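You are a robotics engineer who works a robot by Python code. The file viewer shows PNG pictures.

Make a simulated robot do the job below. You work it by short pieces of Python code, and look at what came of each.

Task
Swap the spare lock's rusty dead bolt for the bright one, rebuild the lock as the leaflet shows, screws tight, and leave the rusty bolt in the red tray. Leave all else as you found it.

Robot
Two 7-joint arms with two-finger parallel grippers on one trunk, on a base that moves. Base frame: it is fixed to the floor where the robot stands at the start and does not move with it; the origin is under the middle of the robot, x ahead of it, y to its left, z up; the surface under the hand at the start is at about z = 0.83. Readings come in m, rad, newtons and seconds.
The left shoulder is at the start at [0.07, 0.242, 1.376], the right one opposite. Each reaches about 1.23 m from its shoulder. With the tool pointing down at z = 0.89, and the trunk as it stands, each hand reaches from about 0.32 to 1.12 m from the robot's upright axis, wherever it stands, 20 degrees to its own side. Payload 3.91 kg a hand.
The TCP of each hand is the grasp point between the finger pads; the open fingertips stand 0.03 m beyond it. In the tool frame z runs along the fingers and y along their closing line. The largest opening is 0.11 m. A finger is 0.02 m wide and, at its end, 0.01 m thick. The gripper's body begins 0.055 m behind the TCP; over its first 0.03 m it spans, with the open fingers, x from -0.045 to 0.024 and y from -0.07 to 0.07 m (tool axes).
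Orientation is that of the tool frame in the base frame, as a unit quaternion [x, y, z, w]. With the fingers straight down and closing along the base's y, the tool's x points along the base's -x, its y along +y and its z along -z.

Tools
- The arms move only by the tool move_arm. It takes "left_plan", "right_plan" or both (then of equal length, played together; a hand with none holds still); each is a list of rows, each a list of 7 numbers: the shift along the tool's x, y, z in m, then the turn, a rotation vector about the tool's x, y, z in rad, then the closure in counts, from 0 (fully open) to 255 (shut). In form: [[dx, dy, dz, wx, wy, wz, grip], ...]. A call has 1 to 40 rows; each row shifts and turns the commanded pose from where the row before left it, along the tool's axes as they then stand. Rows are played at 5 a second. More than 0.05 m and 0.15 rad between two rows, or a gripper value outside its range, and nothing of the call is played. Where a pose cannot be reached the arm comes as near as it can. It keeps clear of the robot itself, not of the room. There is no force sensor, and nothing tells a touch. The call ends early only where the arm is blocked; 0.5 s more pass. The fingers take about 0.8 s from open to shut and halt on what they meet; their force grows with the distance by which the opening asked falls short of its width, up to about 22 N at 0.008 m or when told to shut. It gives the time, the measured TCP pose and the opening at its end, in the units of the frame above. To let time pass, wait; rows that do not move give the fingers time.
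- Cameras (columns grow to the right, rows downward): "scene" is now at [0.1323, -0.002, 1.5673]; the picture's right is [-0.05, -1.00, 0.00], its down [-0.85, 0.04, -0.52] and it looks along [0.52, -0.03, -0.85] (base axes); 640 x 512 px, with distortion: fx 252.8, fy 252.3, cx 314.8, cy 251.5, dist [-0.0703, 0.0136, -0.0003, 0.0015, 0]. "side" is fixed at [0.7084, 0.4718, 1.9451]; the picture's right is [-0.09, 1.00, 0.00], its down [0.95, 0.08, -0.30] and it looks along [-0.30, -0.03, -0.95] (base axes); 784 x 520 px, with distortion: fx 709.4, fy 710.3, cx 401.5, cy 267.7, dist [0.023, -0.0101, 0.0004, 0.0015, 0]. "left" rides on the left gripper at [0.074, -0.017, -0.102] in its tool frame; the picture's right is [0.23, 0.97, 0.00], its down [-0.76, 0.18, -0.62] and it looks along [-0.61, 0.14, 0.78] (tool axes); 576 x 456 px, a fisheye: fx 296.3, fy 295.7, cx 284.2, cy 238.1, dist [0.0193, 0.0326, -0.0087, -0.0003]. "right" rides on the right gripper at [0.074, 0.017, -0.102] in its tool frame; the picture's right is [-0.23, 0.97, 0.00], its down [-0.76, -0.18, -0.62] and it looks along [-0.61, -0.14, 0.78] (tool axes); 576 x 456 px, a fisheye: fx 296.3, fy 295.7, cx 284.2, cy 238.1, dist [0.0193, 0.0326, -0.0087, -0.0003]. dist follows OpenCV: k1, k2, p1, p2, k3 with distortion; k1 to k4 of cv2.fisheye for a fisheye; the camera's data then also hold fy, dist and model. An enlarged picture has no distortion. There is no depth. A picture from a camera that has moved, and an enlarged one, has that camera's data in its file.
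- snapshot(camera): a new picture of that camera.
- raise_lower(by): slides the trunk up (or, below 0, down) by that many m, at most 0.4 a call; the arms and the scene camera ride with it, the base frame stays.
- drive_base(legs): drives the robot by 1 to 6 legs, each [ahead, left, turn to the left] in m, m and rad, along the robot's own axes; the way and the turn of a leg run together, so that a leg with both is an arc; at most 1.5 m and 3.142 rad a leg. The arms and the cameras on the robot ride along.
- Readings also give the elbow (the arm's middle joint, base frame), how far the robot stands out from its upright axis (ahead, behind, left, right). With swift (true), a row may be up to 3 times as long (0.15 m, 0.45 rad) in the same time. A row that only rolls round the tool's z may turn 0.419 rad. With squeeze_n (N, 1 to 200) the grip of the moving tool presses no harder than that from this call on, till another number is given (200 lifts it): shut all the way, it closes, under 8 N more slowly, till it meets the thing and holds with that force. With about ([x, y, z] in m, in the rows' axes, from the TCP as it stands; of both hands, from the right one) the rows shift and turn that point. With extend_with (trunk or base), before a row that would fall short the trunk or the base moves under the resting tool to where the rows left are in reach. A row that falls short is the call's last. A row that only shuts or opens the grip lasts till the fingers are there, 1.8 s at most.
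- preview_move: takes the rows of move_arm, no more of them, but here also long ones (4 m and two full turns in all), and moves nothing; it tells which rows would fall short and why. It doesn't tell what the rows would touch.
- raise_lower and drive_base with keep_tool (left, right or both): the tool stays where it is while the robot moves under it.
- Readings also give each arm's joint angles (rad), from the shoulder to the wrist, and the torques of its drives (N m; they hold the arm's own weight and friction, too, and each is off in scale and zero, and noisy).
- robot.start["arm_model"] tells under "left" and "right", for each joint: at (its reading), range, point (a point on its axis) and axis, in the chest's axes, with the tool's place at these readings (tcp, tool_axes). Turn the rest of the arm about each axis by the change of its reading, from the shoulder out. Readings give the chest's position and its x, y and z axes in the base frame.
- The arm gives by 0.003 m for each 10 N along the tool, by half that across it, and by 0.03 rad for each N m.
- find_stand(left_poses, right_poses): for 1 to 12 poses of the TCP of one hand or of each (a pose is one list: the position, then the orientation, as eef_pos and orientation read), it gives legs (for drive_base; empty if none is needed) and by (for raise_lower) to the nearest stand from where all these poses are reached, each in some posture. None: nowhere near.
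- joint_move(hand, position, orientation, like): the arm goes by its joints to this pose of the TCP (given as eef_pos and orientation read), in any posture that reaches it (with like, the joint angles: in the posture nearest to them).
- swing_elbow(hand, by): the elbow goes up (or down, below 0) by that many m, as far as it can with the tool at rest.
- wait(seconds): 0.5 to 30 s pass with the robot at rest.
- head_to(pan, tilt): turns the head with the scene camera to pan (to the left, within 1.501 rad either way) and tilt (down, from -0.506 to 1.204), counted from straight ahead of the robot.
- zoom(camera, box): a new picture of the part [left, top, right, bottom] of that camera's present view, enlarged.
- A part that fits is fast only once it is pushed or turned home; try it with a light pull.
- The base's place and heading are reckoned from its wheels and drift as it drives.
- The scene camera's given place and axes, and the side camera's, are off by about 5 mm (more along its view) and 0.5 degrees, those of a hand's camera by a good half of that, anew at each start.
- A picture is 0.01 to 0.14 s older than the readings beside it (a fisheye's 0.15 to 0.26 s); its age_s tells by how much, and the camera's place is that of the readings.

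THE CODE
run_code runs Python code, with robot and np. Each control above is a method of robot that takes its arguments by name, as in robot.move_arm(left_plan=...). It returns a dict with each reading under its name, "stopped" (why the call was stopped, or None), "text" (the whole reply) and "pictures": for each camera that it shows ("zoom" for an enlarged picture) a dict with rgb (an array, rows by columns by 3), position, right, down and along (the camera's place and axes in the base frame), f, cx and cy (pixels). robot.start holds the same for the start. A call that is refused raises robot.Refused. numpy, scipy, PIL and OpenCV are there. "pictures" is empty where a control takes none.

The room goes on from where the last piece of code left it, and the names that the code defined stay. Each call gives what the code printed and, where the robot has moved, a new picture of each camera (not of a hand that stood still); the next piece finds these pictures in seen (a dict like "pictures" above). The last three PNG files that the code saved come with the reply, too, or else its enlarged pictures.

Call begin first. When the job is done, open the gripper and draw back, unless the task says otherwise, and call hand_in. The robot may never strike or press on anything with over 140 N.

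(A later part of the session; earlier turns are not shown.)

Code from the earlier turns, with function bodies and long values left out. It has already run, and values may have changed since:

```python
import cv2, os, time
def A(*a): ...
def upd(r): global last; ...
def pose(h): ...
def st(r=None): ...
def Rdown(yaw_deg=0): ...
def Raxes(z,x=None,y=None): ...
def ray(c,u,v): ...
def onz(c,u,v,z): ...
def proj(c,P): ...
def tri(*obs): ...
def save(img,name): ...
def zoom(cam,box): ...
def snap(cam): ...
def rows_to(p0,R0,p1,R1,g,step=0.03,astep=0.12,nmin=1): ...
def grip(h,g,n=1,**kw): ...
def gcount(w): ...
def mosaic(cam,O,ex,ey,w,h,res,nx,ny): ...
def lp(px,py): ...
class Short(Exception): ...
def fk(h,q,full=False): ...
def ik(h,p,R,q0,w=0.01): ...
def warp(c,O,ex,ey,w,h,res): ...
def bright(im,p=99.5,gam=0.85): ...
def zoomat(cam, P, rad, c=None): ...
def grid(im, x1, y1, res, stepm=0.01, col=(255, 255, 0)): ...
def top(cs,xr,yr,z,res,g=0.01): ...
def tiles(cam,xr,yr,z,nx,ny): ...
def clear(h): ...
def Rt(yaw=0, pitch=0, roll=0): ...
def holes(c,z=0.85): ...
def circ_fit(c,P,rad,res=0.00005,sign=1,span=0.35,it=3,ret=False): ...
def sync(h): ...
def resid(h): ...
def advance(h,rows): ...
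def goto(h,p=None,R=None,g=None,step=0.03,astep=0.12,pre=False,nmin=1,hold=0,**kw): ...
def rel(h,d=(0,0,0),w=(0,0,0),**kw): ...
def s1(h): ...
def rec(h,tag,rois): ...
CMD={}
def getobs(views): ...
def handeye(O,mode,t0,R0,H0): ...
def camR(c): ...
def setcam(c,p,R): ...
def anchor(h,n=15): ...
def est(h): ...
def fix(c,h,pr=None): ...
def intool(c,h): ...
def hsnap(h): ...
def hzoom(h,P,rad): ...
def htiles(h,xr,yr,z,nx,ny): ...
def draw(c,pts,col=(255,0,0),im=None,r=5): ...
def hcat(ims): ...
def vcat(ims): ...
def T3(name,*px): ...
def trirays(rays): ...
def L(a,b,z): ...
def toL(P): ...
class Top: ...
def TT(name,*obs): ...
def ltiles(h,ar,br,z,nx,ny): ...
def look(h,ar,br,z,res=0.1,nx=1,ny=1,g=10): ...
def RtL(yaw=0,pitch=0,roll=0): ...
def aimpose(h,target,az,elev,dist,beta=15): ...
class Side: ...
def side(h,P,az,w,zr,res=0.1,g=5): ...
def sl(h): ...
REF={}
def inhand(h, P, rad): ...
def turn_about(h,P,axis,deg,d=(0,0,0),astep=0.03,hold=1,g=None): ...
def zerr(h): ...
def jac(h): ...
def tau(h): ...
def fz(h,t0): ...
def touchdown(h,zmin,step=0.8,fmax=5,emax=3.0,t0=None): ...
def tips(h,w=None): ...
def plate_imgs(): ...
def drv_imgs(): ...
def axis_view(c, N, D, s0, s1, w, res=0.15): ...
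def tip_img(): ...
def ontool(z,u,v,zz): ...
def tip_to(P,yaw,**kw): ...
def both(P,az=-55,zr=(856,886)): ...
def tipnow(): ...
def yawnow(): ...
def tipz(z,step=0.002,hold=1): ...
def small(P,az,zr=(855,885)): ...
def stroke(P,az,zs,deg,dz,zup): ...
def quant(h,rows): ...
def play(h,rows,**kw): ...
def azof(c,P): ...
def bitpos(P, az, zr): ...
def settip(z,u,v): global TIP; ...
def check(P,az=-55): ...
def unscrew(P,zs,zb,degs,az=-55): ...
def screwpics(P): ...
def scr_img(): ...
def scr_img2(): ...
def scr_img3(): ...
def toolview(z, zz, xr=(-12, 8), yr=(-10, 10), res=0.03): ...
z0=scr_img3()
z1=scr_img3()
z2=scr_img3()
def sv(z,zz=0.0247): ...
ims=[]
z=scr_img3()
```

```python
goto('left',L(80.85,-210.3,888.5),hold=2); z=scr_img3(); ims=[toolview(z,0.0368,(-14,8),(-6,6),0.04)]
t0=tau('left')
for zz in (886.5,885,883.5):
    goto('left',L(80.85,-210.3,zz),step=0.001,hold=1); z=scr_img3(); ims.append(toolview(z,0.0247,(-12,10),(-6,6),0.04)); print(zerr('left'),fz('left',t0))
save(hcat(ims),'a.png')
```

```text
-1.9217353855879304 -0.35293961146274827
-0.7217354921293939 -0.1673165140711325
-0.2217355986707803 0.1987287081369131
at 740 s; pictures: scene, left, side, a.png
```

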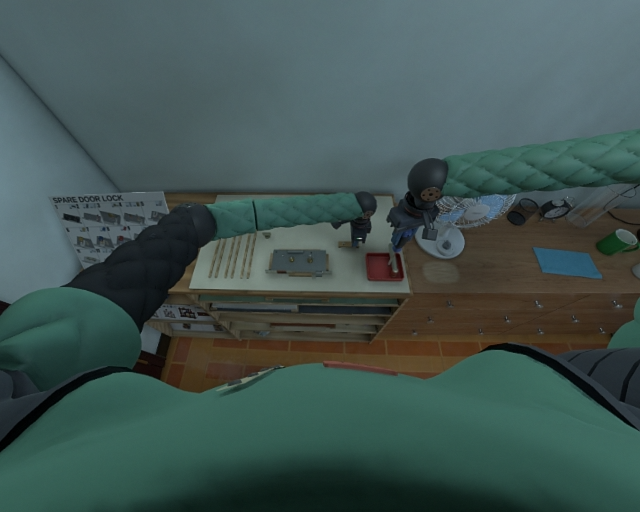

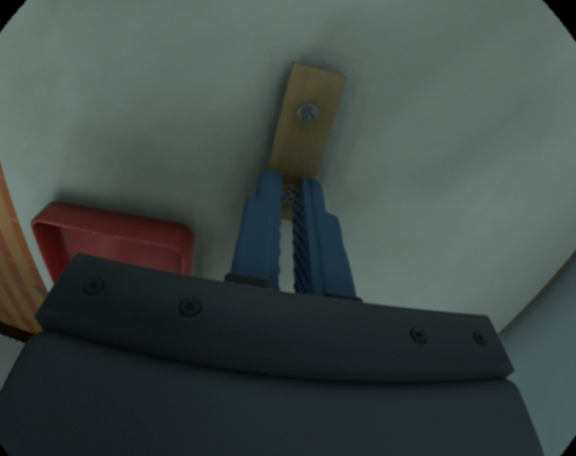

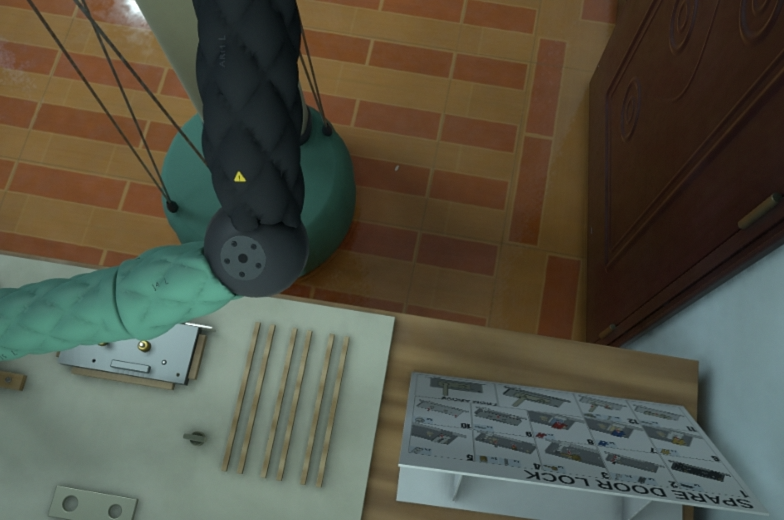

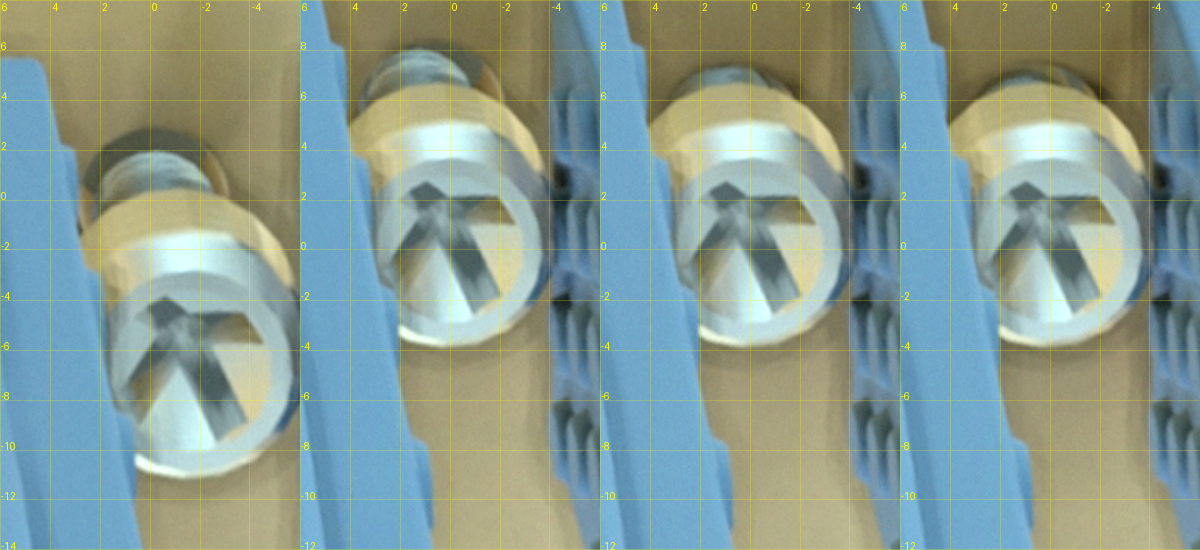

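```python
goto('left',L(80.85,-210.3,882.3),hold=1); REF['blk2']=CMD['left']
grip('left',gcount(0.016),n=3); z=scr_img3()
goto('left',L(80.85,-210.3,945),step=0.012)
goto('left',L(32.5,0,945),g=gcount(0.024)); goto('left',L(32.5,0,910),step=0.008,hold=2); sl('left')
tip_to(L(-60,-180,915),10); sl('right')
T=look('left',(-50,50),(-20,110),862,0.12,2,2)
save(hcat([T.im,sv(z,0.026)]),'a.png')
```

```text
opening 0.0166
left L [ 32.5  -0.  910. ] x [-0.  1. -0.] z [ 0. -0. -1.] err [ 0.5 -0.8 -0.6] [ 2. -4. -3.] open 0.0244 q [ 1.01  0.54 -1.6   1.8   1.01 -1.38 -0.33] elb [0.4  0.49 1.22] clr 0.20 t 746.8
right L [ -58.  -179.1 1090.5] x [-0.985 -0.174  0.   ] z [ 0. -0. -1.] err [ 0.6 -1.1  1.6] [-3. -4.  3.] open 0.0315 q [ 1.62  0.79 -2.08  2.29  1.26 -1.2   1.45] elb [ 0.39 -0.6   1.48] clr 0.24 t 748.9
at 749 s; pictures: scene, right, left, side, a.png
```

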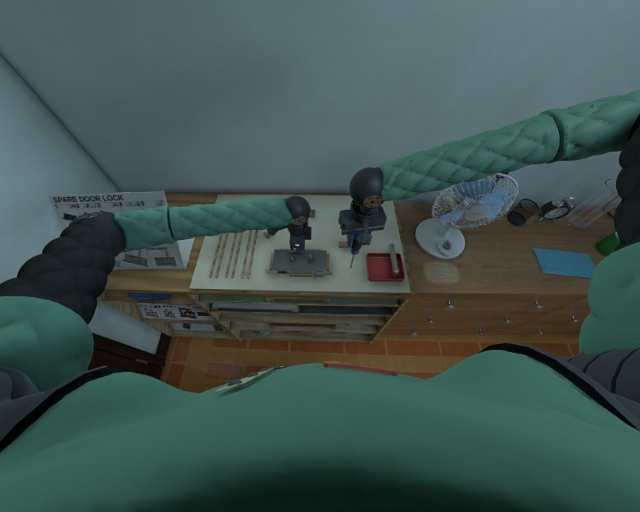

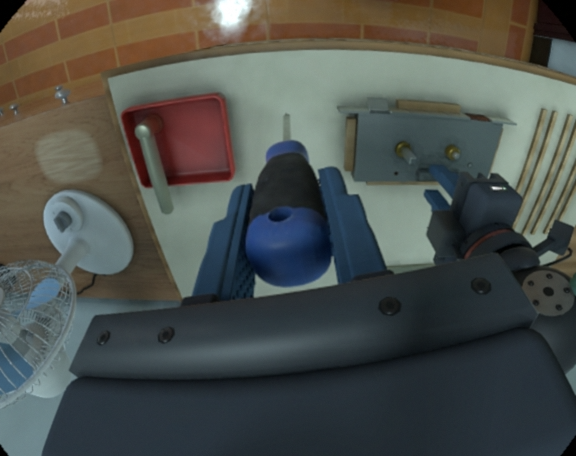

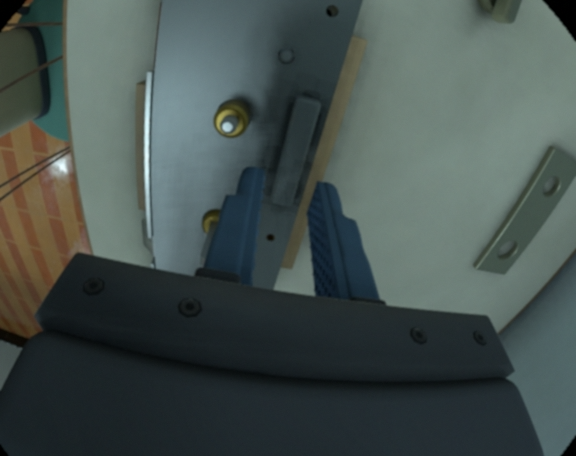

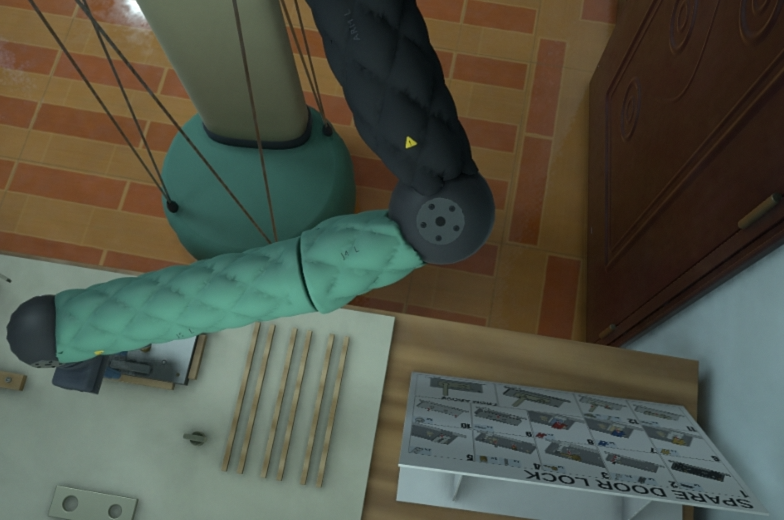

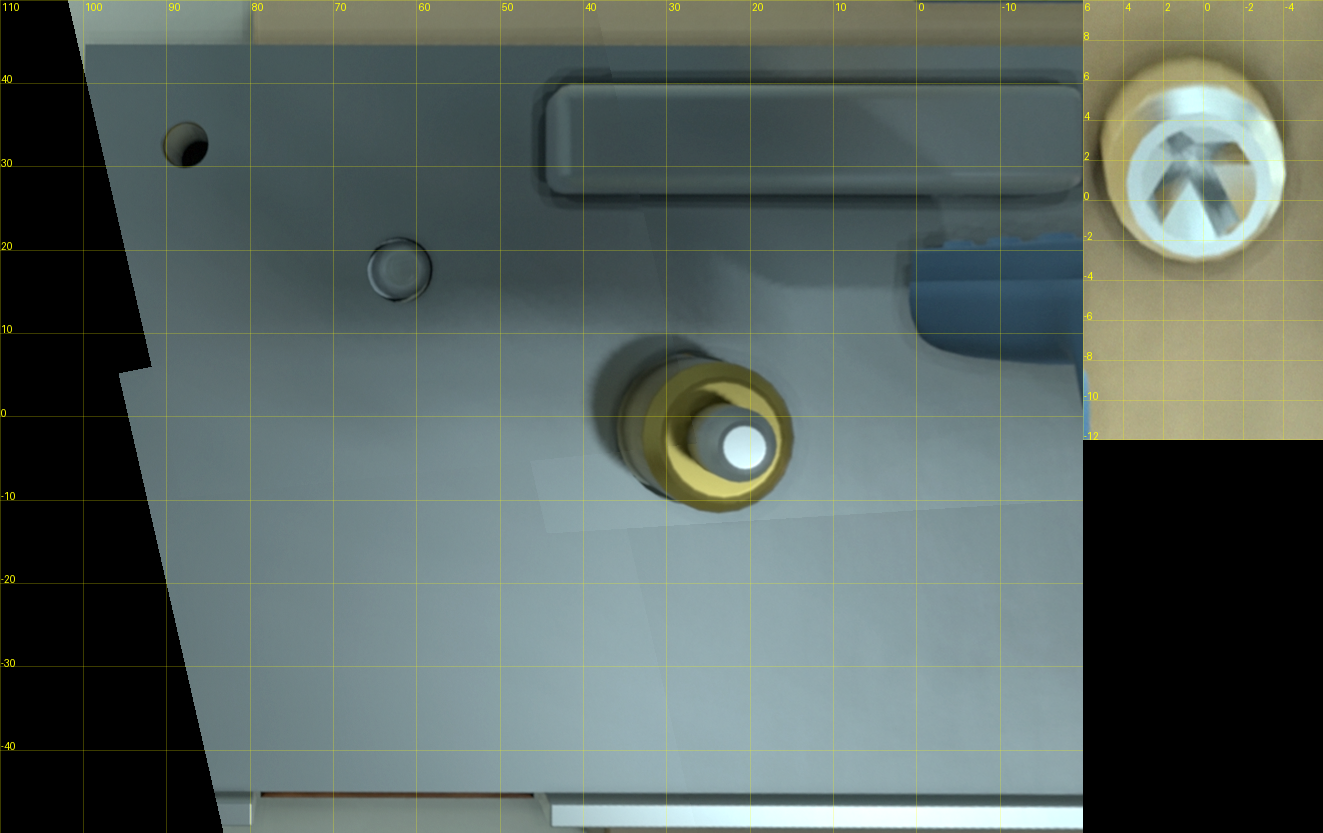

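```python
goto('left',L(32.2,0,892.8),step=0.004,hold=2); sl('left')
grip('left',255,n=3,squeeze_n=200); sl('left'); REF['cover_pose']=CMD['left']
def cover_imgs(): return [inhand('left',A(0.027,-0.033,0.031),0.02),inhand('left',A(0.07,-0.01,0.031),0.028)]
REF['cover']=cover_imgs()
def front(): 
    c=zoomat('scene',L(0,0,865),0.11); return bright(c['rgb'][130:400])
def rview(): return bright(hzoom('right',L(0,-10,865),0.085)['rgb'])
f0=front(); r0=rview(); t0=tau('left')
rel('left',[0,0,0.003],step=0.0007,hold=2); sl('left'); print(fz('left',t0))
f1=front(); r1=rview()
save(vcat([hcat([f0,f1]),hcat([r0,r1])]),'a.png')
save(hcat([cv2.resize(bright(z['rgb']),(400,400)) for z in REF['cover']+cover_imgs()]),'b.png')
```

```text
left L [ 32.2  -0.  892.8] x [-0.  1. -0.] z [ 0. -0. -1.] err [ 0.4 -0.2 -0.9] [ 2. -1. -3.] open 0.0244 q [ 1.    0.53 -1.61  1.78  1.   -1.36 -0.33] elb [0.4  0.49 1.21] clr 0.20 t 750.4
opening 0.0117
left L [ 32.2  -0.  892.8] x [-0.  1. -0.] z [ 0. -0. -1.] err [ 0.3  0.2 -1.1] [ 5. -1. -3.] open 0.0117 q [ 1.    0.53 -1.61  1.78  1.   -1.36 -0.33] elb [0.4  0.49 1.21] clr 0.20 t 751.6
left L [ 32.2  -0.  895.8] x [-0.  1. -0.] z [ 0. -0. -1.] err [ 0.8  0.7 -2.4] [ 2. -4. -3.] open 0.0117 q [ 1.    0.54 -1.61  1.78  1.   -1.36 -0.33] elb [0.39 0.49 1.21] clr 0.20 t 753.1
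-3.0086512475049423
at 753 s; pictures: scene, left, side, a.png, b.png
```

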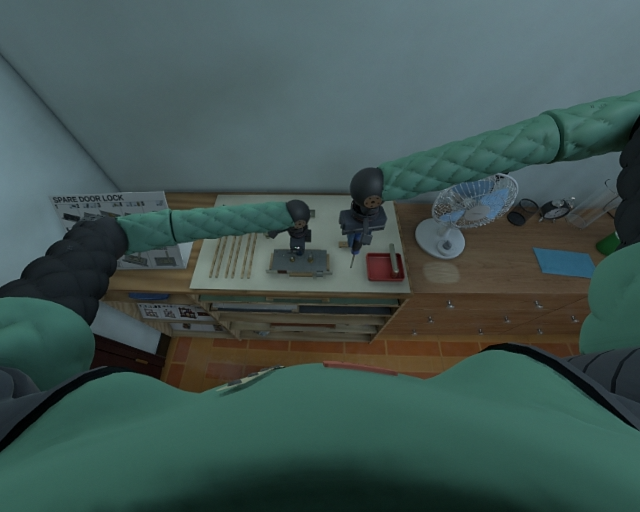

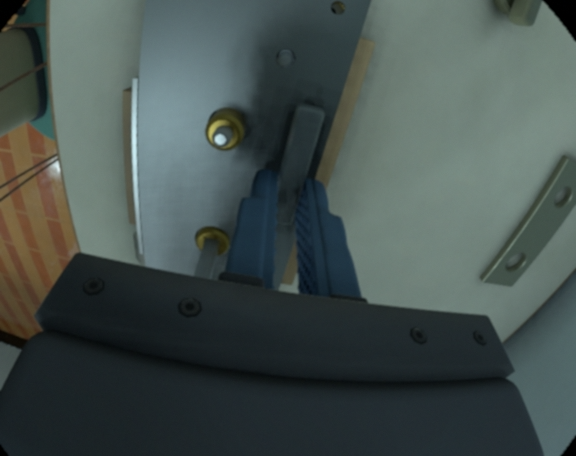

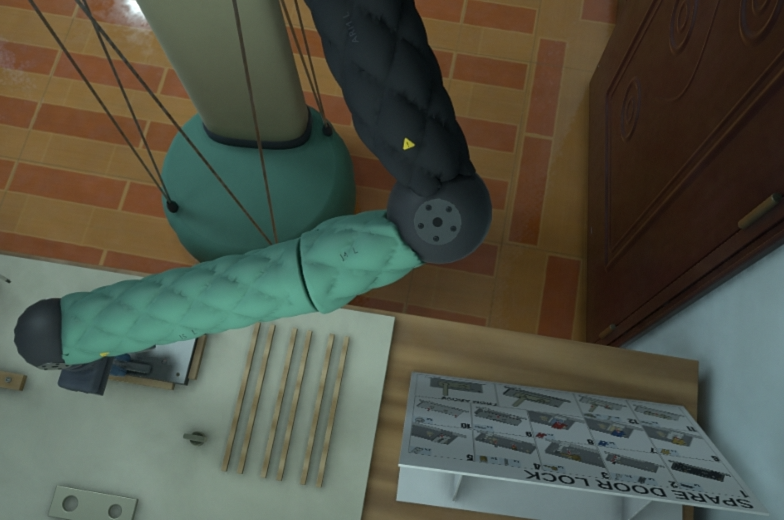

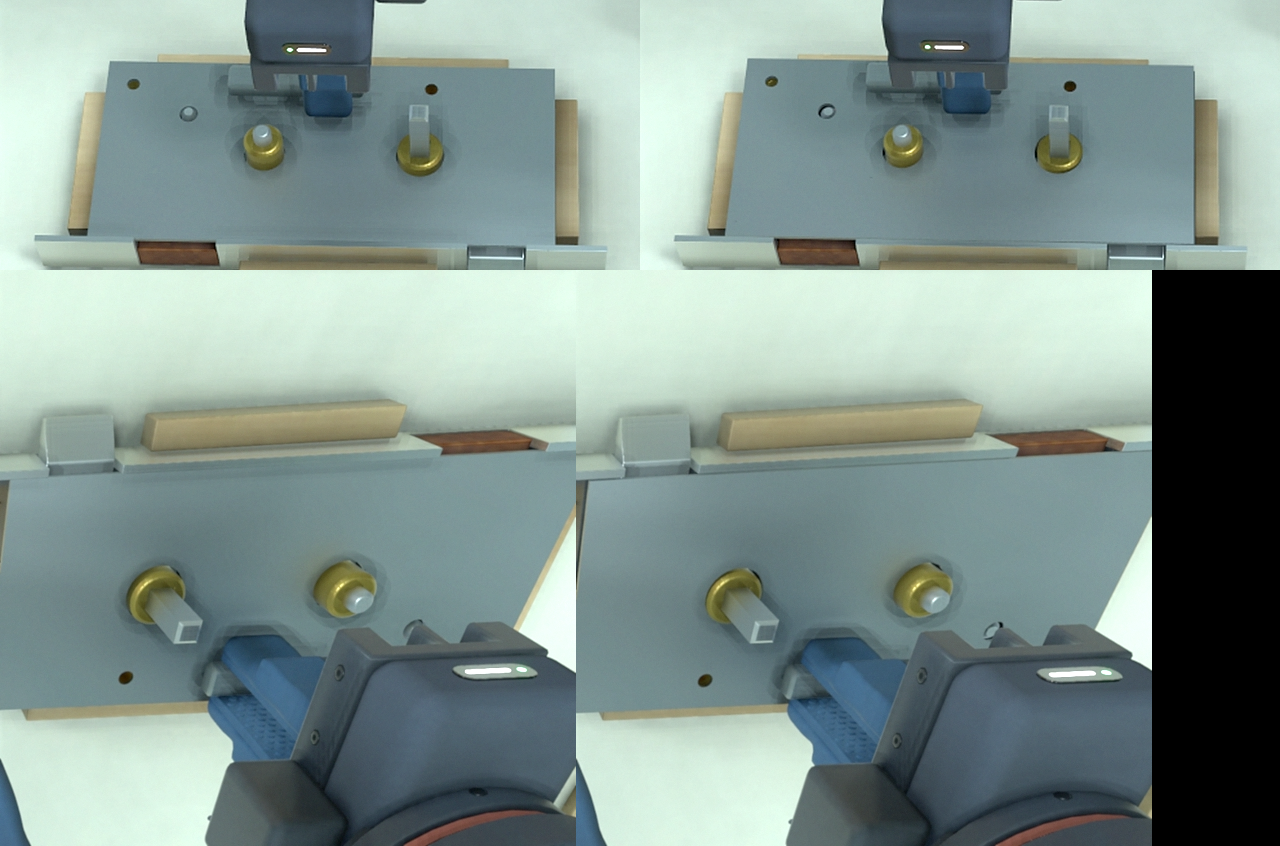

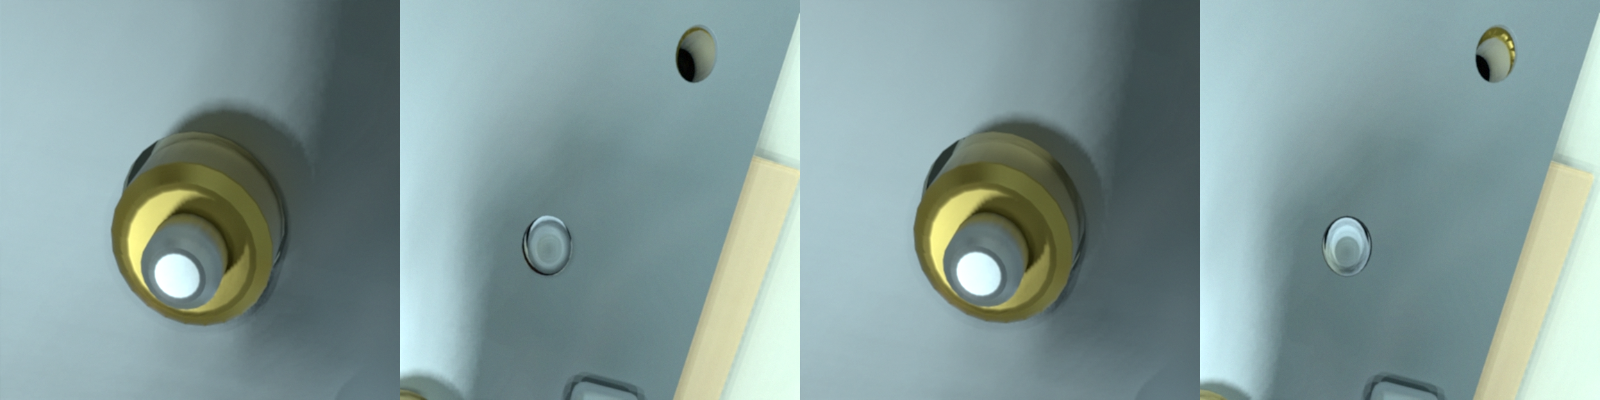

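```python
ims=[];ims2=[]
for dz in (0.004,0.006):
    rel('left',[0,0,dz],step=0.0008,hold=2); sl('left'); print(fz('left',t0))
    ims.append(vcat([front(),rview()[100:400]])); ims2+=cover_imgs()
save(hcat(ims),'a.png'); save(hcat([cv2.resize(bright(z['rgb']),(400,400)) for z in ims2]),'b.png')
```

```text
left L [ 32.2  -0.  899.8] x [-0.  1. -0.] z [ 0. -0. -1.] err [ 0.2 -0.2 -0.3] [ 2. -4. -3.] open 0.0117 q [ 1.    0.54 -1.61  1.79  1.   -1.37 -0.33] elb [0.4  0.49 1.22] clr 0.20 t 754.6
-1.7159689386977262
left L [ 32.2  -0.  905.8] x [-0.  1. -0.] z [ 0. -0. -1.] err [ 1.2  0.5 -1.2] [ 2. -4. -3.] open 0.0117 q [ 1.01  0.54 -1.6   1.8   1.   -1.38 -0.33] elb [0.4  0.49 1.22] clr 0.20 t 756.7
-0.9253707932572122
at 757 s; pictures: scene, left, side, a.png, b.png
```

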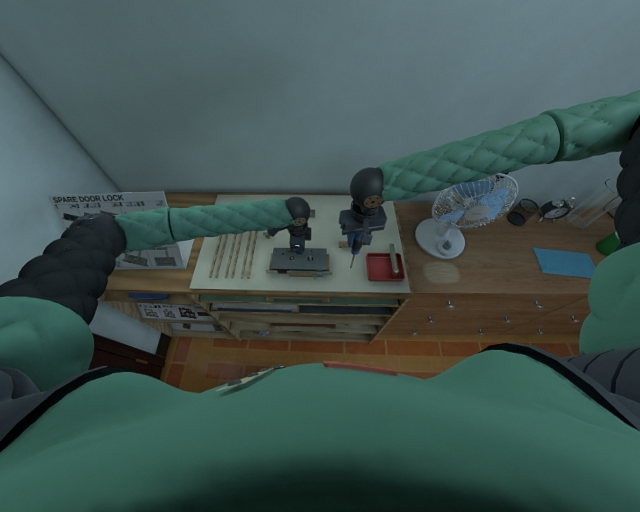

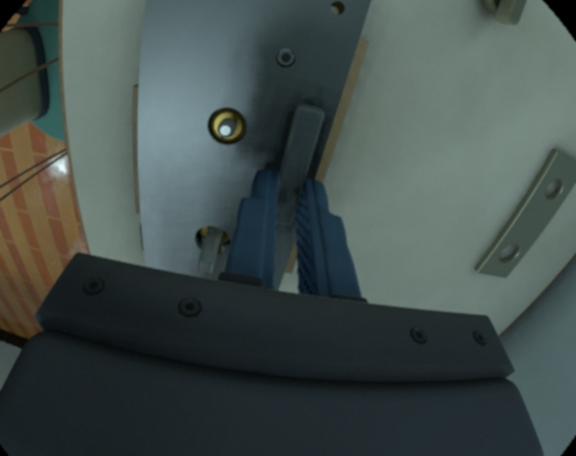

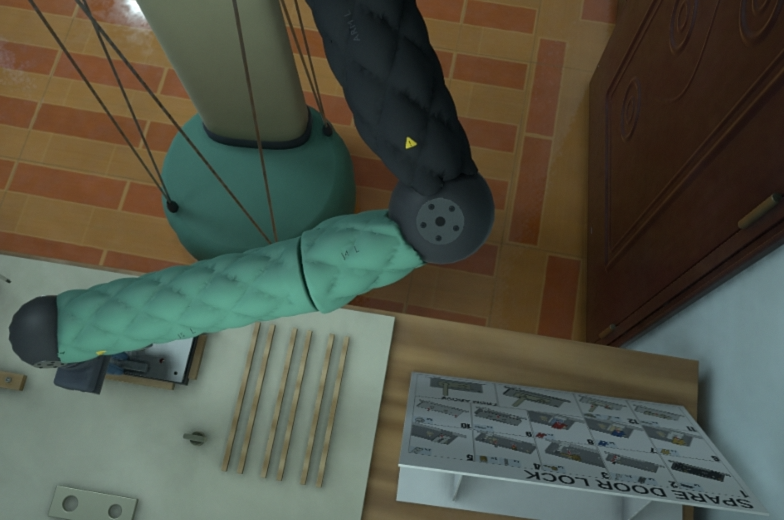

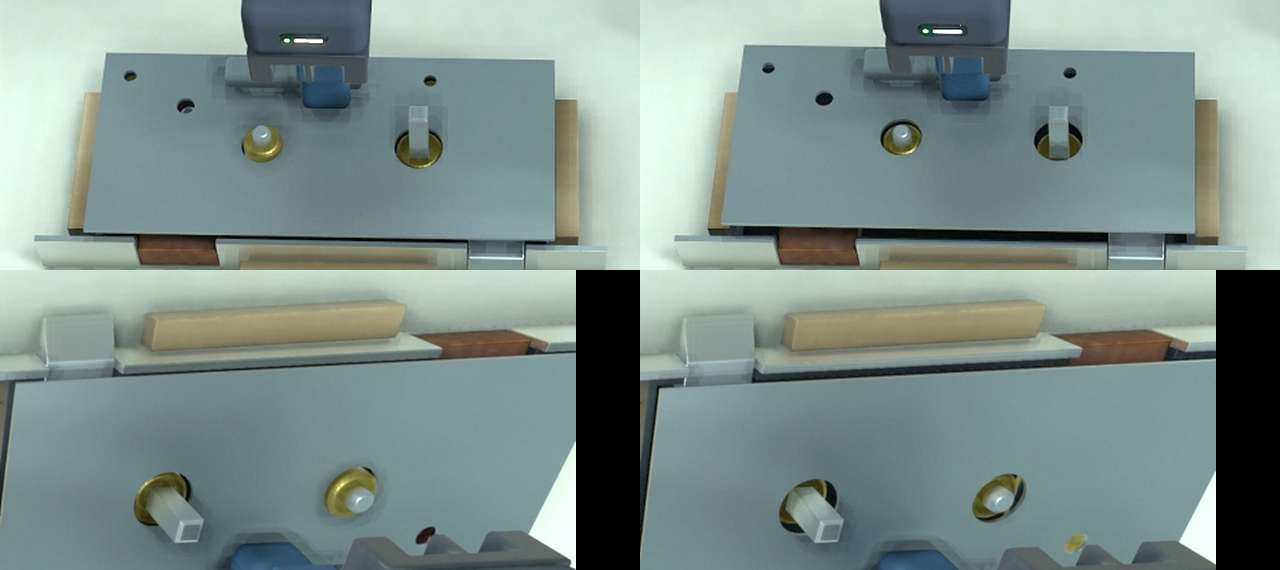

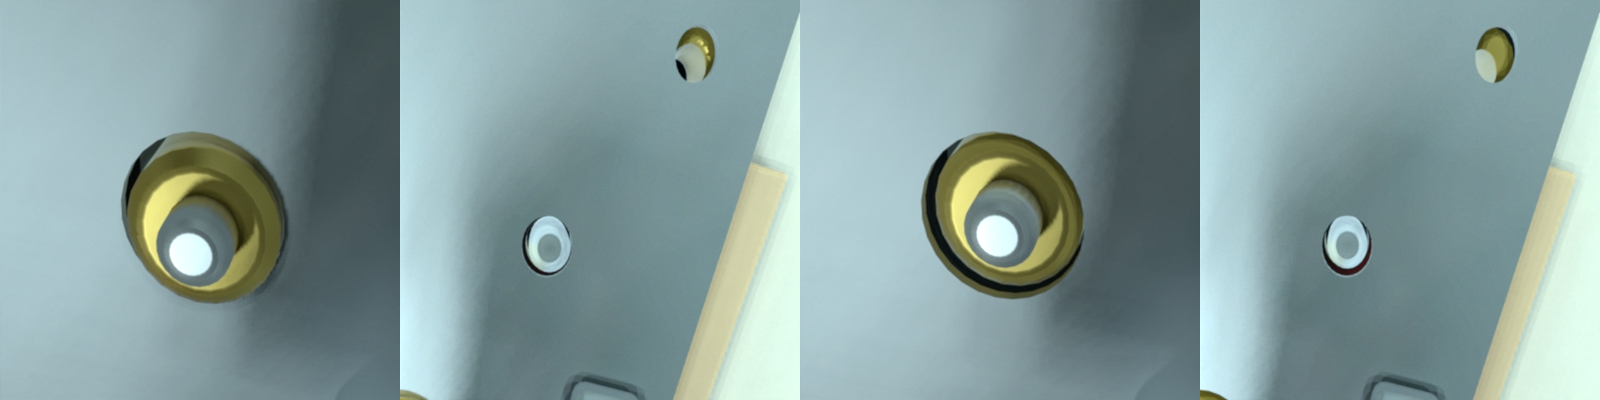

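```python
REF['cover_899']=ims2[:2]; REF['cover_905']=ims2[2:]
goto('left',L(32.2,0,915),step=0.002,hold=1); REF['cover_915']=cover_imgs()
goto('left',L(32.2,0,945),step=0.004,hold=1)
goto('left',L(178,-5,945),step=0.012); goto('left',L(178,-5,876),step=0.006,hold=1); sl('left')
touchdown('left',867,fmax=4,emax=2.5)
save(hcat([cv2.resize(bright(z['rgb']),(400,400)) for z in REF['cover_915']+cover_imgs()]),'b.png')
```

```text
left L [178.  -5. 876.] x [-0.  1. -0.] z [ 0. -0. -1.] err [ 0.4  1.  -0.4] [ 2. -4. -3.] open 0.0117 q [ 1.04  0.39 -1.56  1.41  1.1  -1.3  -0.58] elb [0.44 0.41 1.22] clr 0.18 t 765.7
z,err,F [(875.2, 0.1, -1.2), (874.4, -1.2, -0.3), (873.6, -0.8, -1.5), (872.8, 0.1, -1.1), (872.0, 0.9, -0.8), (871.2, 1.5, 2.7), (870.4, 2.3, 3.9), (869.6, 3.1, 6.0)]
at 770 s; pictures: scene, left, side, b.png
```

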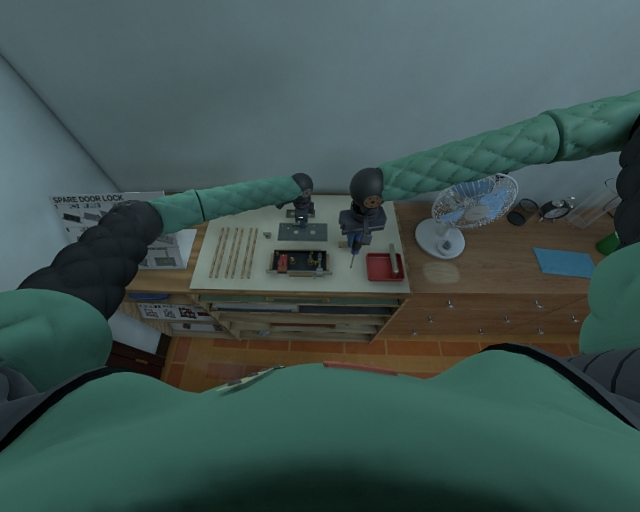

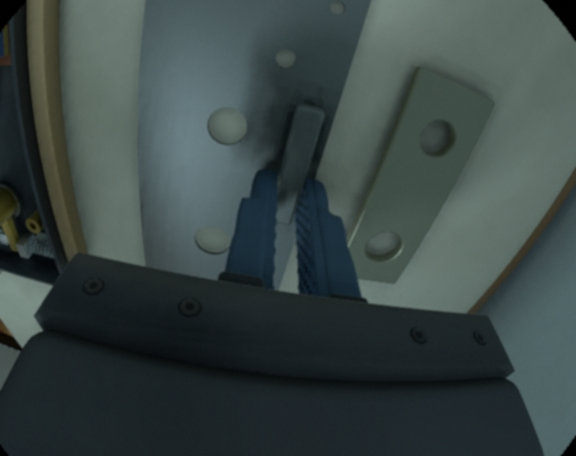

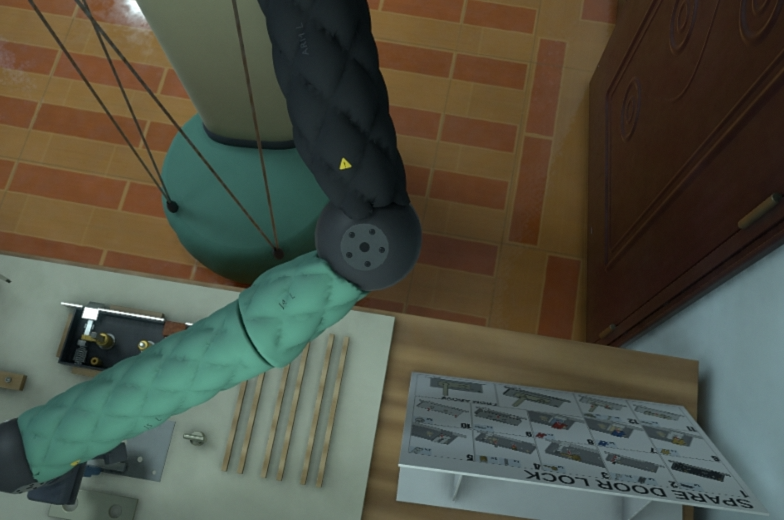

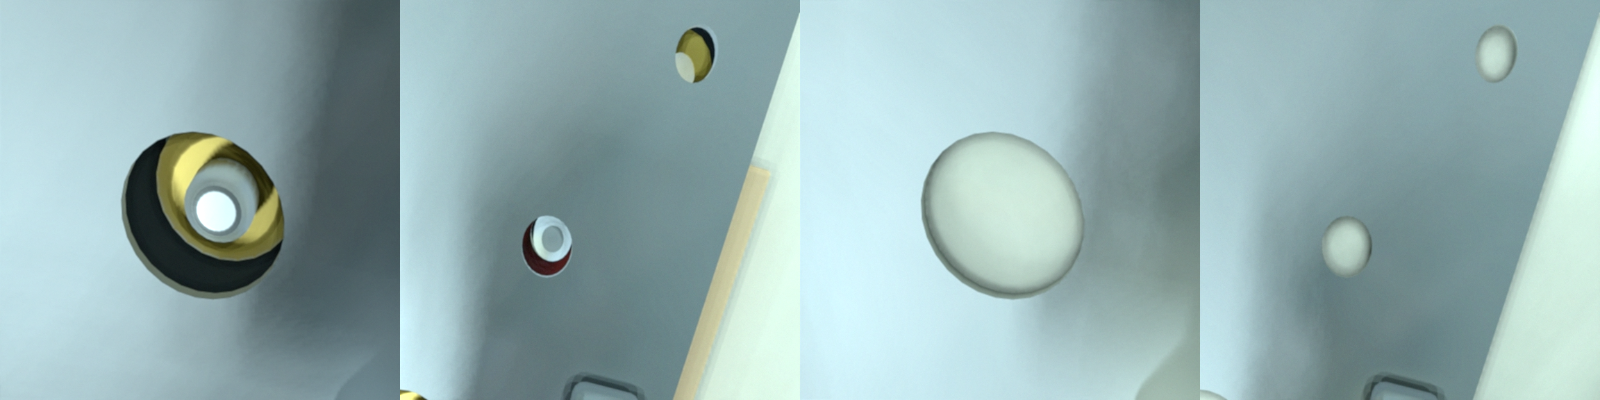

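```python
goto('left',L(178,-5,871.8),hold=1); REF['cover_rest']=CMD['left']
grip('left',gcount(0.024),n=3)
goto('left',L(178,-5,960),step=0.012)
IN=[]
for p,R in ((L(0,-30,965),RtL(-90)),(L(55,75,955),RtL(0)),(L(-45,65,945),RtL(0,30))):
    goto('left',p,R,g=0,hold=2); sl('left')
    IN.append(ltiles('left',(-55,50),(-105,105),850,2,4))
I0=Top(IN[0],(-60,55),(-110,110),850,0.14); save(I0.im,'a.png')
I=[Top(cs,(-55,50),(10,105),850,0.1) for cs in IN]; save(hcat([I[0].im,I[1].im]),'b.png'); save(I[2].im,'c.png')
```

```text
opening 0.0238
left L [  0. -30. 965.] x [-0.  1. -0.] z [ 0. -0. -1.] err [ 0.3  0.5 -3. ] [-2. -6.  2.] open 0.1097 q [ 1.04  0.53 -1.59  1.92  1.03 -1.46 -0.22] elb [0.41 0.48 1.23] clr 0.22 t 775.3
left L [ 55.  75. 955.] x [-1. -0. -0.] z [ 0. -0. -1.] err [-0.1  0.1 -1.4] [-2.  0.  4.] open 0.1097 q [ 0.86  0.64 -1.3   1.85  0.98 -1.54  1.06] elb [0.34 0.54 1.18] clr 0.20 t 778.6
left L [-45.  65. 945.] x [-0.866 -0.    -0.5  ] z [ 0.5   -0.    -0.866] err [0.1 0.2 0.1] [-4. -5.  4.] open 0.1097 q [ 0.69  0.76 -1.42  2.17  0.27 -1.4   1.36] elb [0.26 0.59 1.16] clr 0.28 t 780.5
at 780 s; pictures: scene, left, side, a.png, b.png, c.png
```

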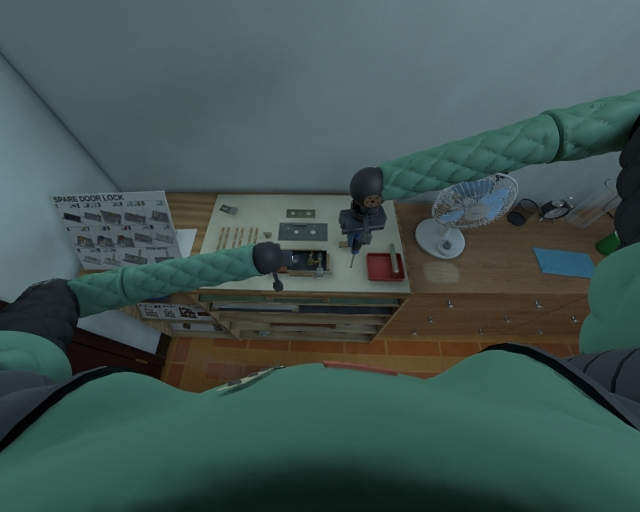

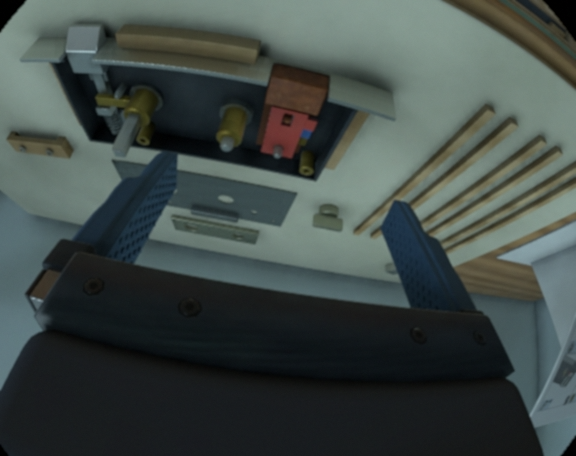

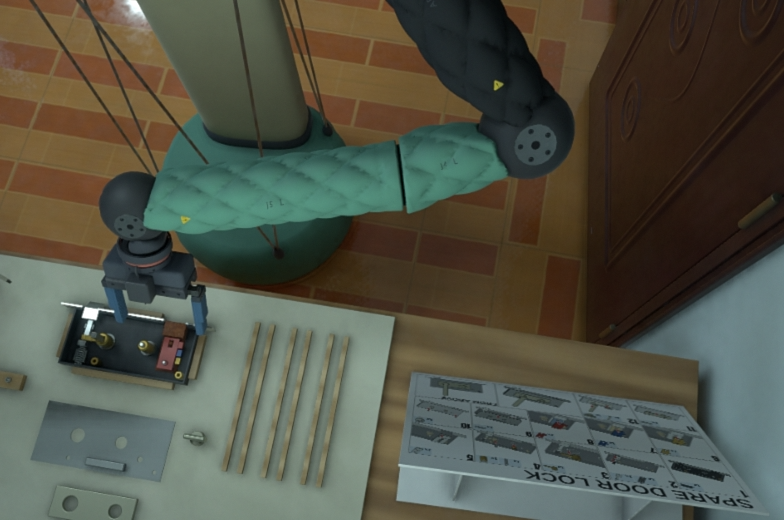

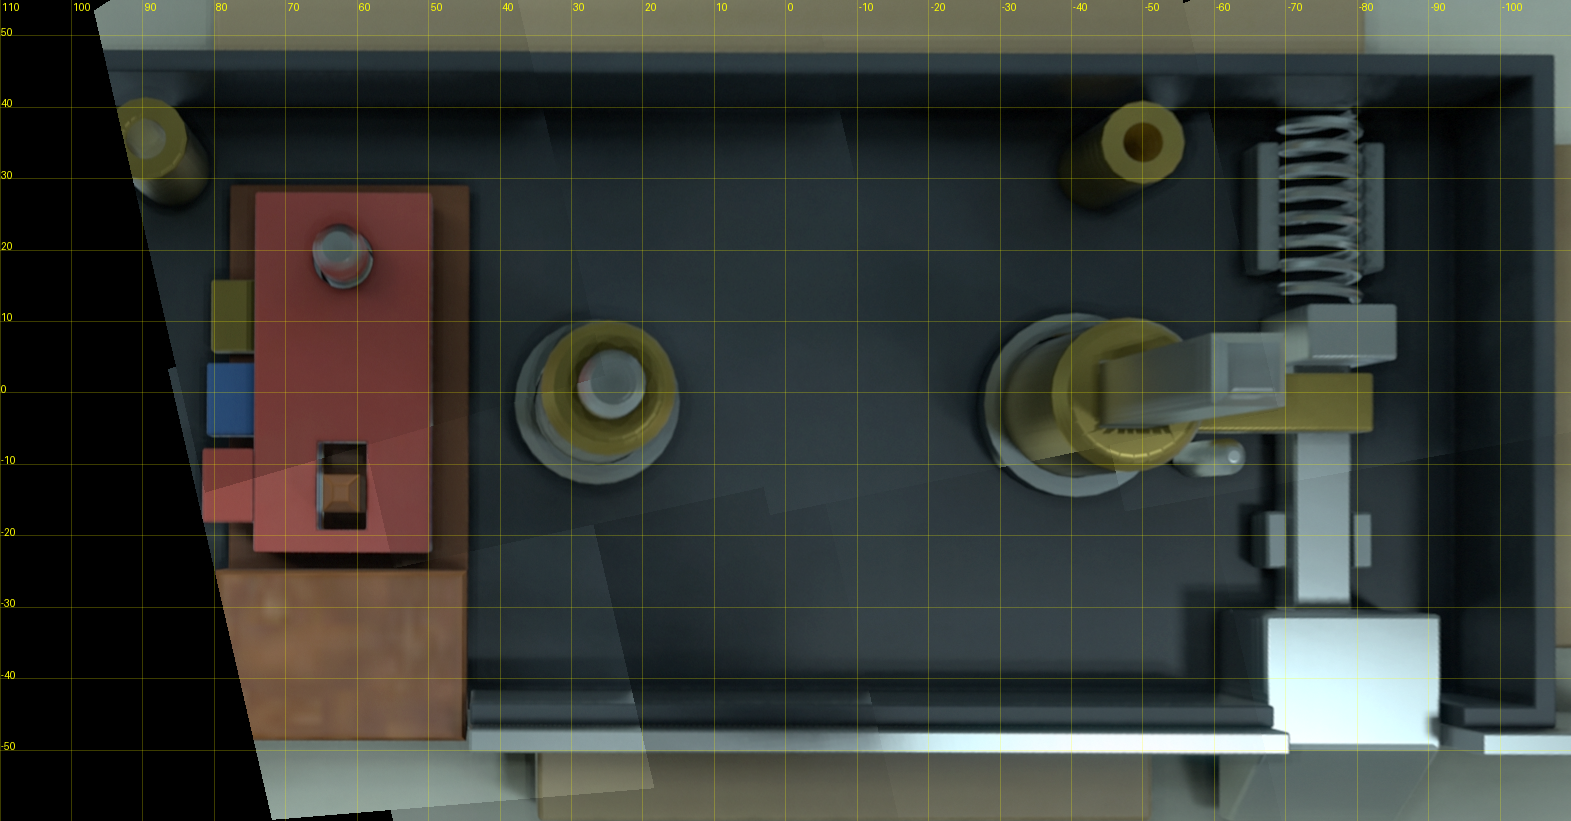

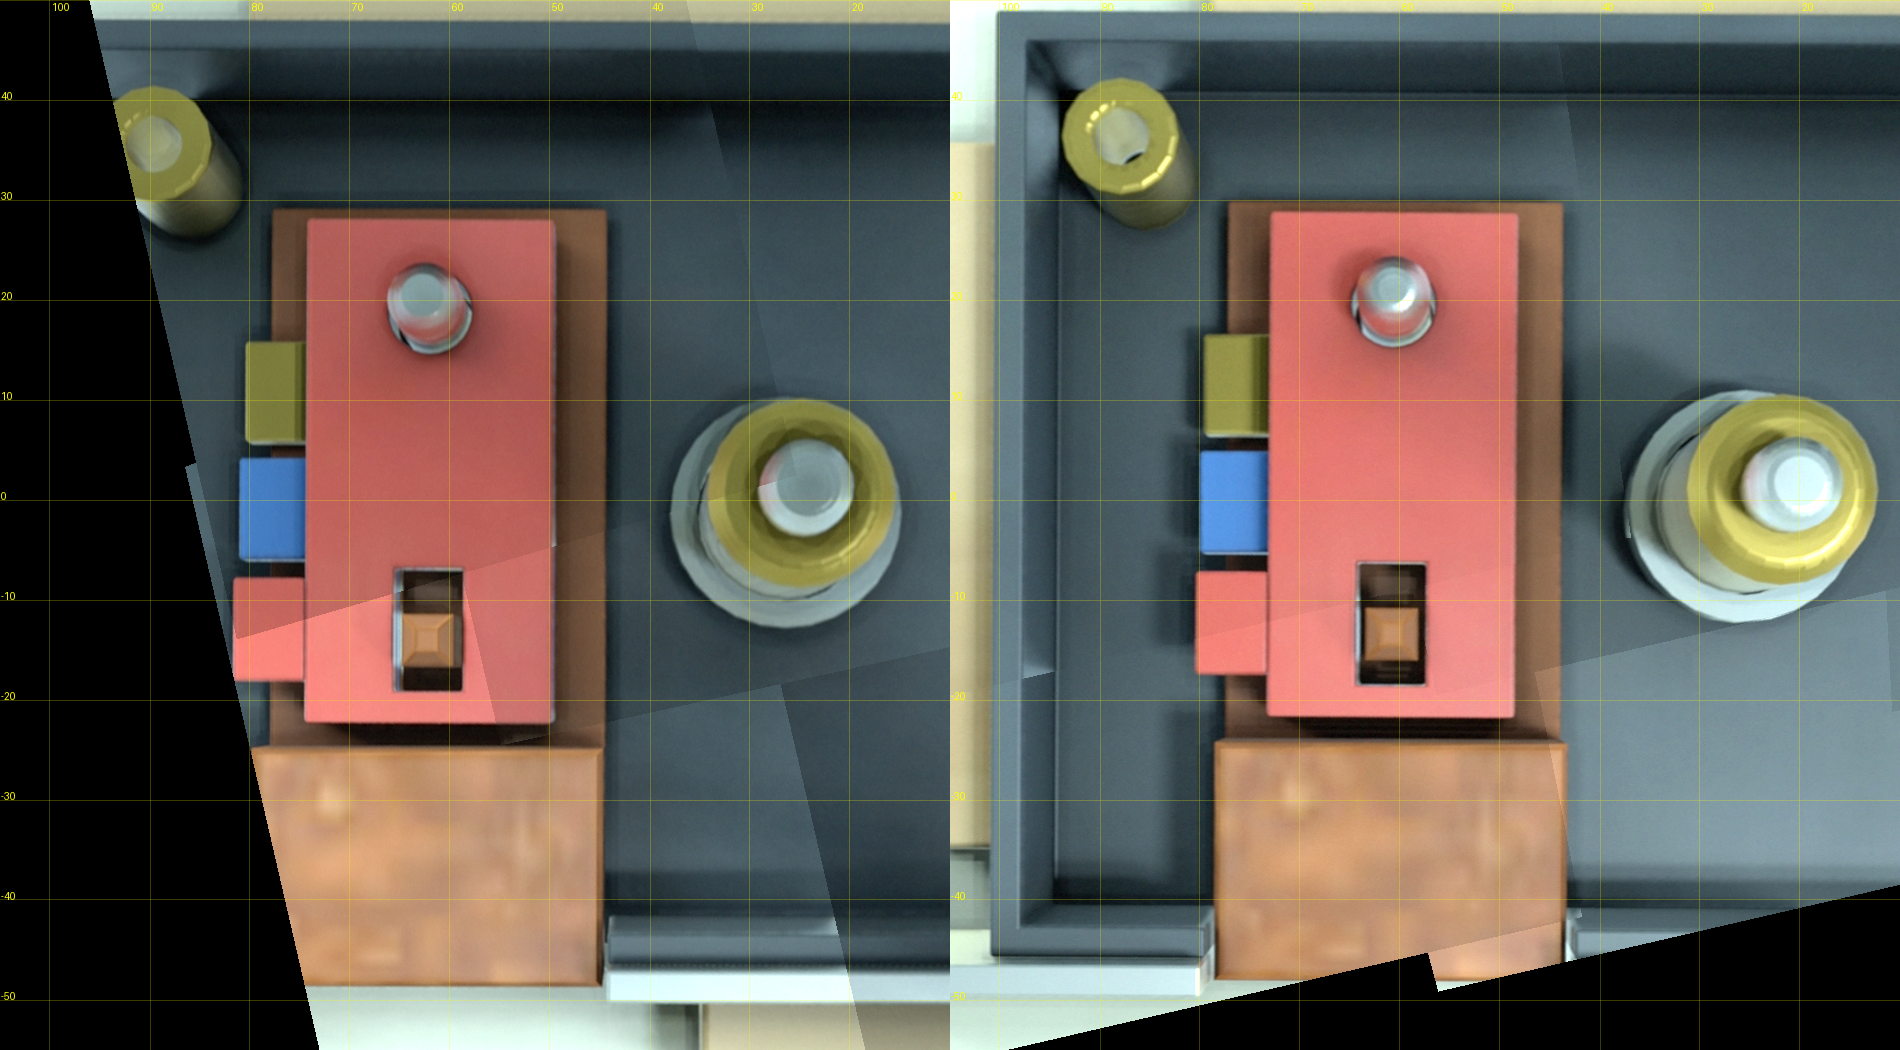

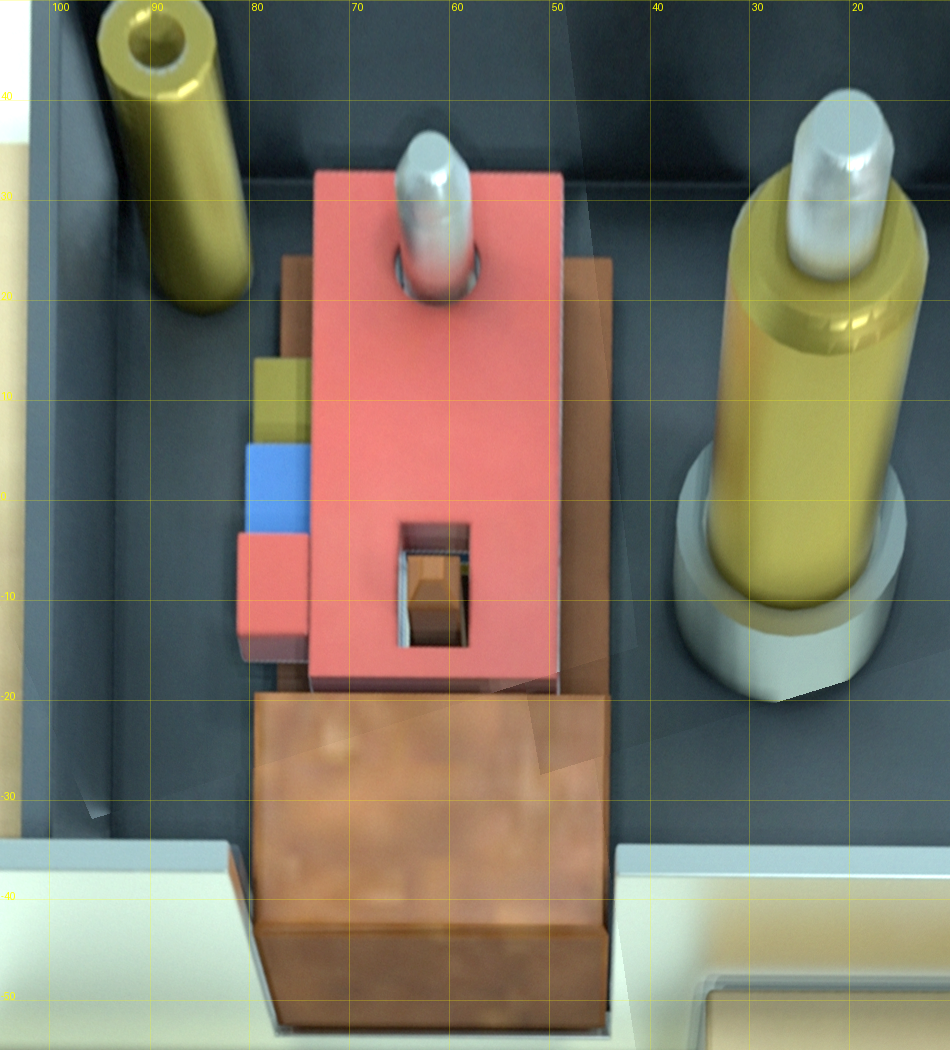

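```python
import inspect, os
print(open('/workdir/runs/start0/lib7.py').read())
sl('left'); sl('right')
save(I[0].im,'a.png'); save(I[1].im,'b.png'); save(I[2].im,'c.png')
print([i.im.shape for i in I])
```

```text
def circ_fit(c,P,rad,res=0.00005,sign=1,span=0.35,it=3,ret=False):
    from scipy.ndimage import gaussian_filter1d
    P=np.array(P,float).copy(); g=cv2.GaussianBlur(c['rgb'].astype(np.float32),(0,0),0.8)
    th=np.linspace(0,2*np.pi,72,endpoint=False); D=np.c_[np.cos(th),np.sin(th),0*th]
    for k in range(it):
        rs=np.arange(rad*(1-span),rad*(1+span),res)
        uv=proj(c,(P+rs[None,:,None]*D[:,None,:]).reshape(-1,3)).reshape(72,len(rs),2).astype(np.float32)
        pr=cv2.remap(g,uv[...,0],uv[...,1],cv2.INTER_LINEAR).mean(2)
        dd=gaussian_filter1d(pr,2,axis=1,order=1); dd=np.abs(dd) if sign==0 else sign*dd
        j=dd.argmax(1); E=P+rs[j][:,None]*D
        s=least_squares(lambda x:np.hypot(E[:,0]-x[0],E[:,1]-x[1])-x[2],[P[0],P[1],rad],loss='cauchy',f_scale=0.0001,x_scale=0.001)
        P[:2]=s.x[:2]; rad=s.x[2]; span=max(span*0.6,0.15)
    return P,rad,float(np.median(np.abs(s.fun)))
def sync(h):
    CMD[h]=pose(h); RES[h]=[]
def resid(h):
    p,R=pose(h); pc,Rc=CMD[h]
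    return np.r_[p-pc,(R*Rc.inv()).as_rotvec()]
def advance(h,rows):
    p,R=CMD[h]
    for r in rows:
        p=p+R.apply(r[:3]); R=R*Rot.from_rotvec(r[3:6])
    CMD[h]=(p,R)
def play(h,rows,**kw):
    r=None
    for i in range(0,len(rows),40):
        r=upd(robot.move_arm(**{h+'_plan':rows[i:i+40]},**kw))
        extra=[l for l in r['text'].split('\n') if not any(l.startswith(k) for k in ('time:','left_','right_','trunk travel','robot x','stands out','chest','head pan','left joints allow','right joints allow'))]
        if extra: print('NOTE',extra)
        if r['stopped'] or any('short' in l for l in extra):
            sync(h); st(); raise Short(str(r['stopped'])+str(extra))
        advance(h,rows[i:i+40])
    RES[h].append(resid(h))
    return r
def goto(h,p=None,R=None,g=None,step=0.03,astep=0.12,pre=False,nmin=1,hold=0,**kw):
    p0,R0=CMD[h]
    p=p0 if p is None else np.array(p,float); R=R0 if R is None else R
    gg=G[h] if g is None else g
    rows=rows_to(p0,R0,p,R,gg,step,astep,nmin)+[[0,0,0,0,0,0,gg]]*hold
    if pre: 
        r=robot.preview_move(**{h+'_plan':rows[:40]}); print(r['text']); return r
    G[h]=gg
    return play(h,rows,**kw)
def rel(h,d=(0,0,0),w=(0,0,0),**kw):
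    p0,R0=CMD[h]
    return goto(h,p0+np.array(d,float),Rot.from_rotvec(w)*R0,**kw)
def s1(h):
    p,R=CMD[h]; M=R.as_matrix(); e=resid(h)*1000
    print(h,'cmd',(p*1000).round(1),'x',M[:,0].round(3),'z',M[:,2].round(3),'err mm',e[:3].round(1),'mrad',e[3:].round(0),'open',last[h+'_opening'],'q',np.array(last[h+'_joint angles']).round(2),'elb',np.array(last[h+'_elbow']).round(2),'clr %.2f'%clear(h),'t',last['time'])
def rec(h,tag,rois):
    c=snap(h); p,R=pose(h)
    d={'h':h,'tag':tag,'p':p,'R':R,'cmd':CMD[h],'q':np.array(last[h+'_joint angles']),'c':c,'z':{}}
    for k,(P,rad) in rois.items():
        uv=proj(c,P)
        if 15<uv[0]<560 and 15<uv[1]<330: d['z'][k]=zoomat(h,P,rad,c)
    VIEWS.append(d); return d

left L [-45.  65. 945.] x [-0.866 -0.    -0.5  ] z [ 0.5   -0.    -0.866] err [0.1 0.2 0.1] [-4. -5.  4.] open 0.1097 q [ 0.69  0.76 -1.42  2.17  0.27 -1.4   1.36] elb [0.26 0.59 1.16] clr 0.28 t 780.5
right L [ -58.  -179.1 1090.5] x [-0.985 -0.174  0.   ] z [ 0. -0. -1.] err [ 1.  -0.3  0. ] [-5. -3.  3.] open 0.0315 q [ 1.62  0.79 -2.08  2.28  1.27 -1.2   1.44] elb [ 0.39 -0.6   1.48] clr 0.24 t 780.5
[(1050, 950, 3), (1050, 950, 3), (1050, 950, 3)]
at 780 s; pictures: a.png, b.png, c.png
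```

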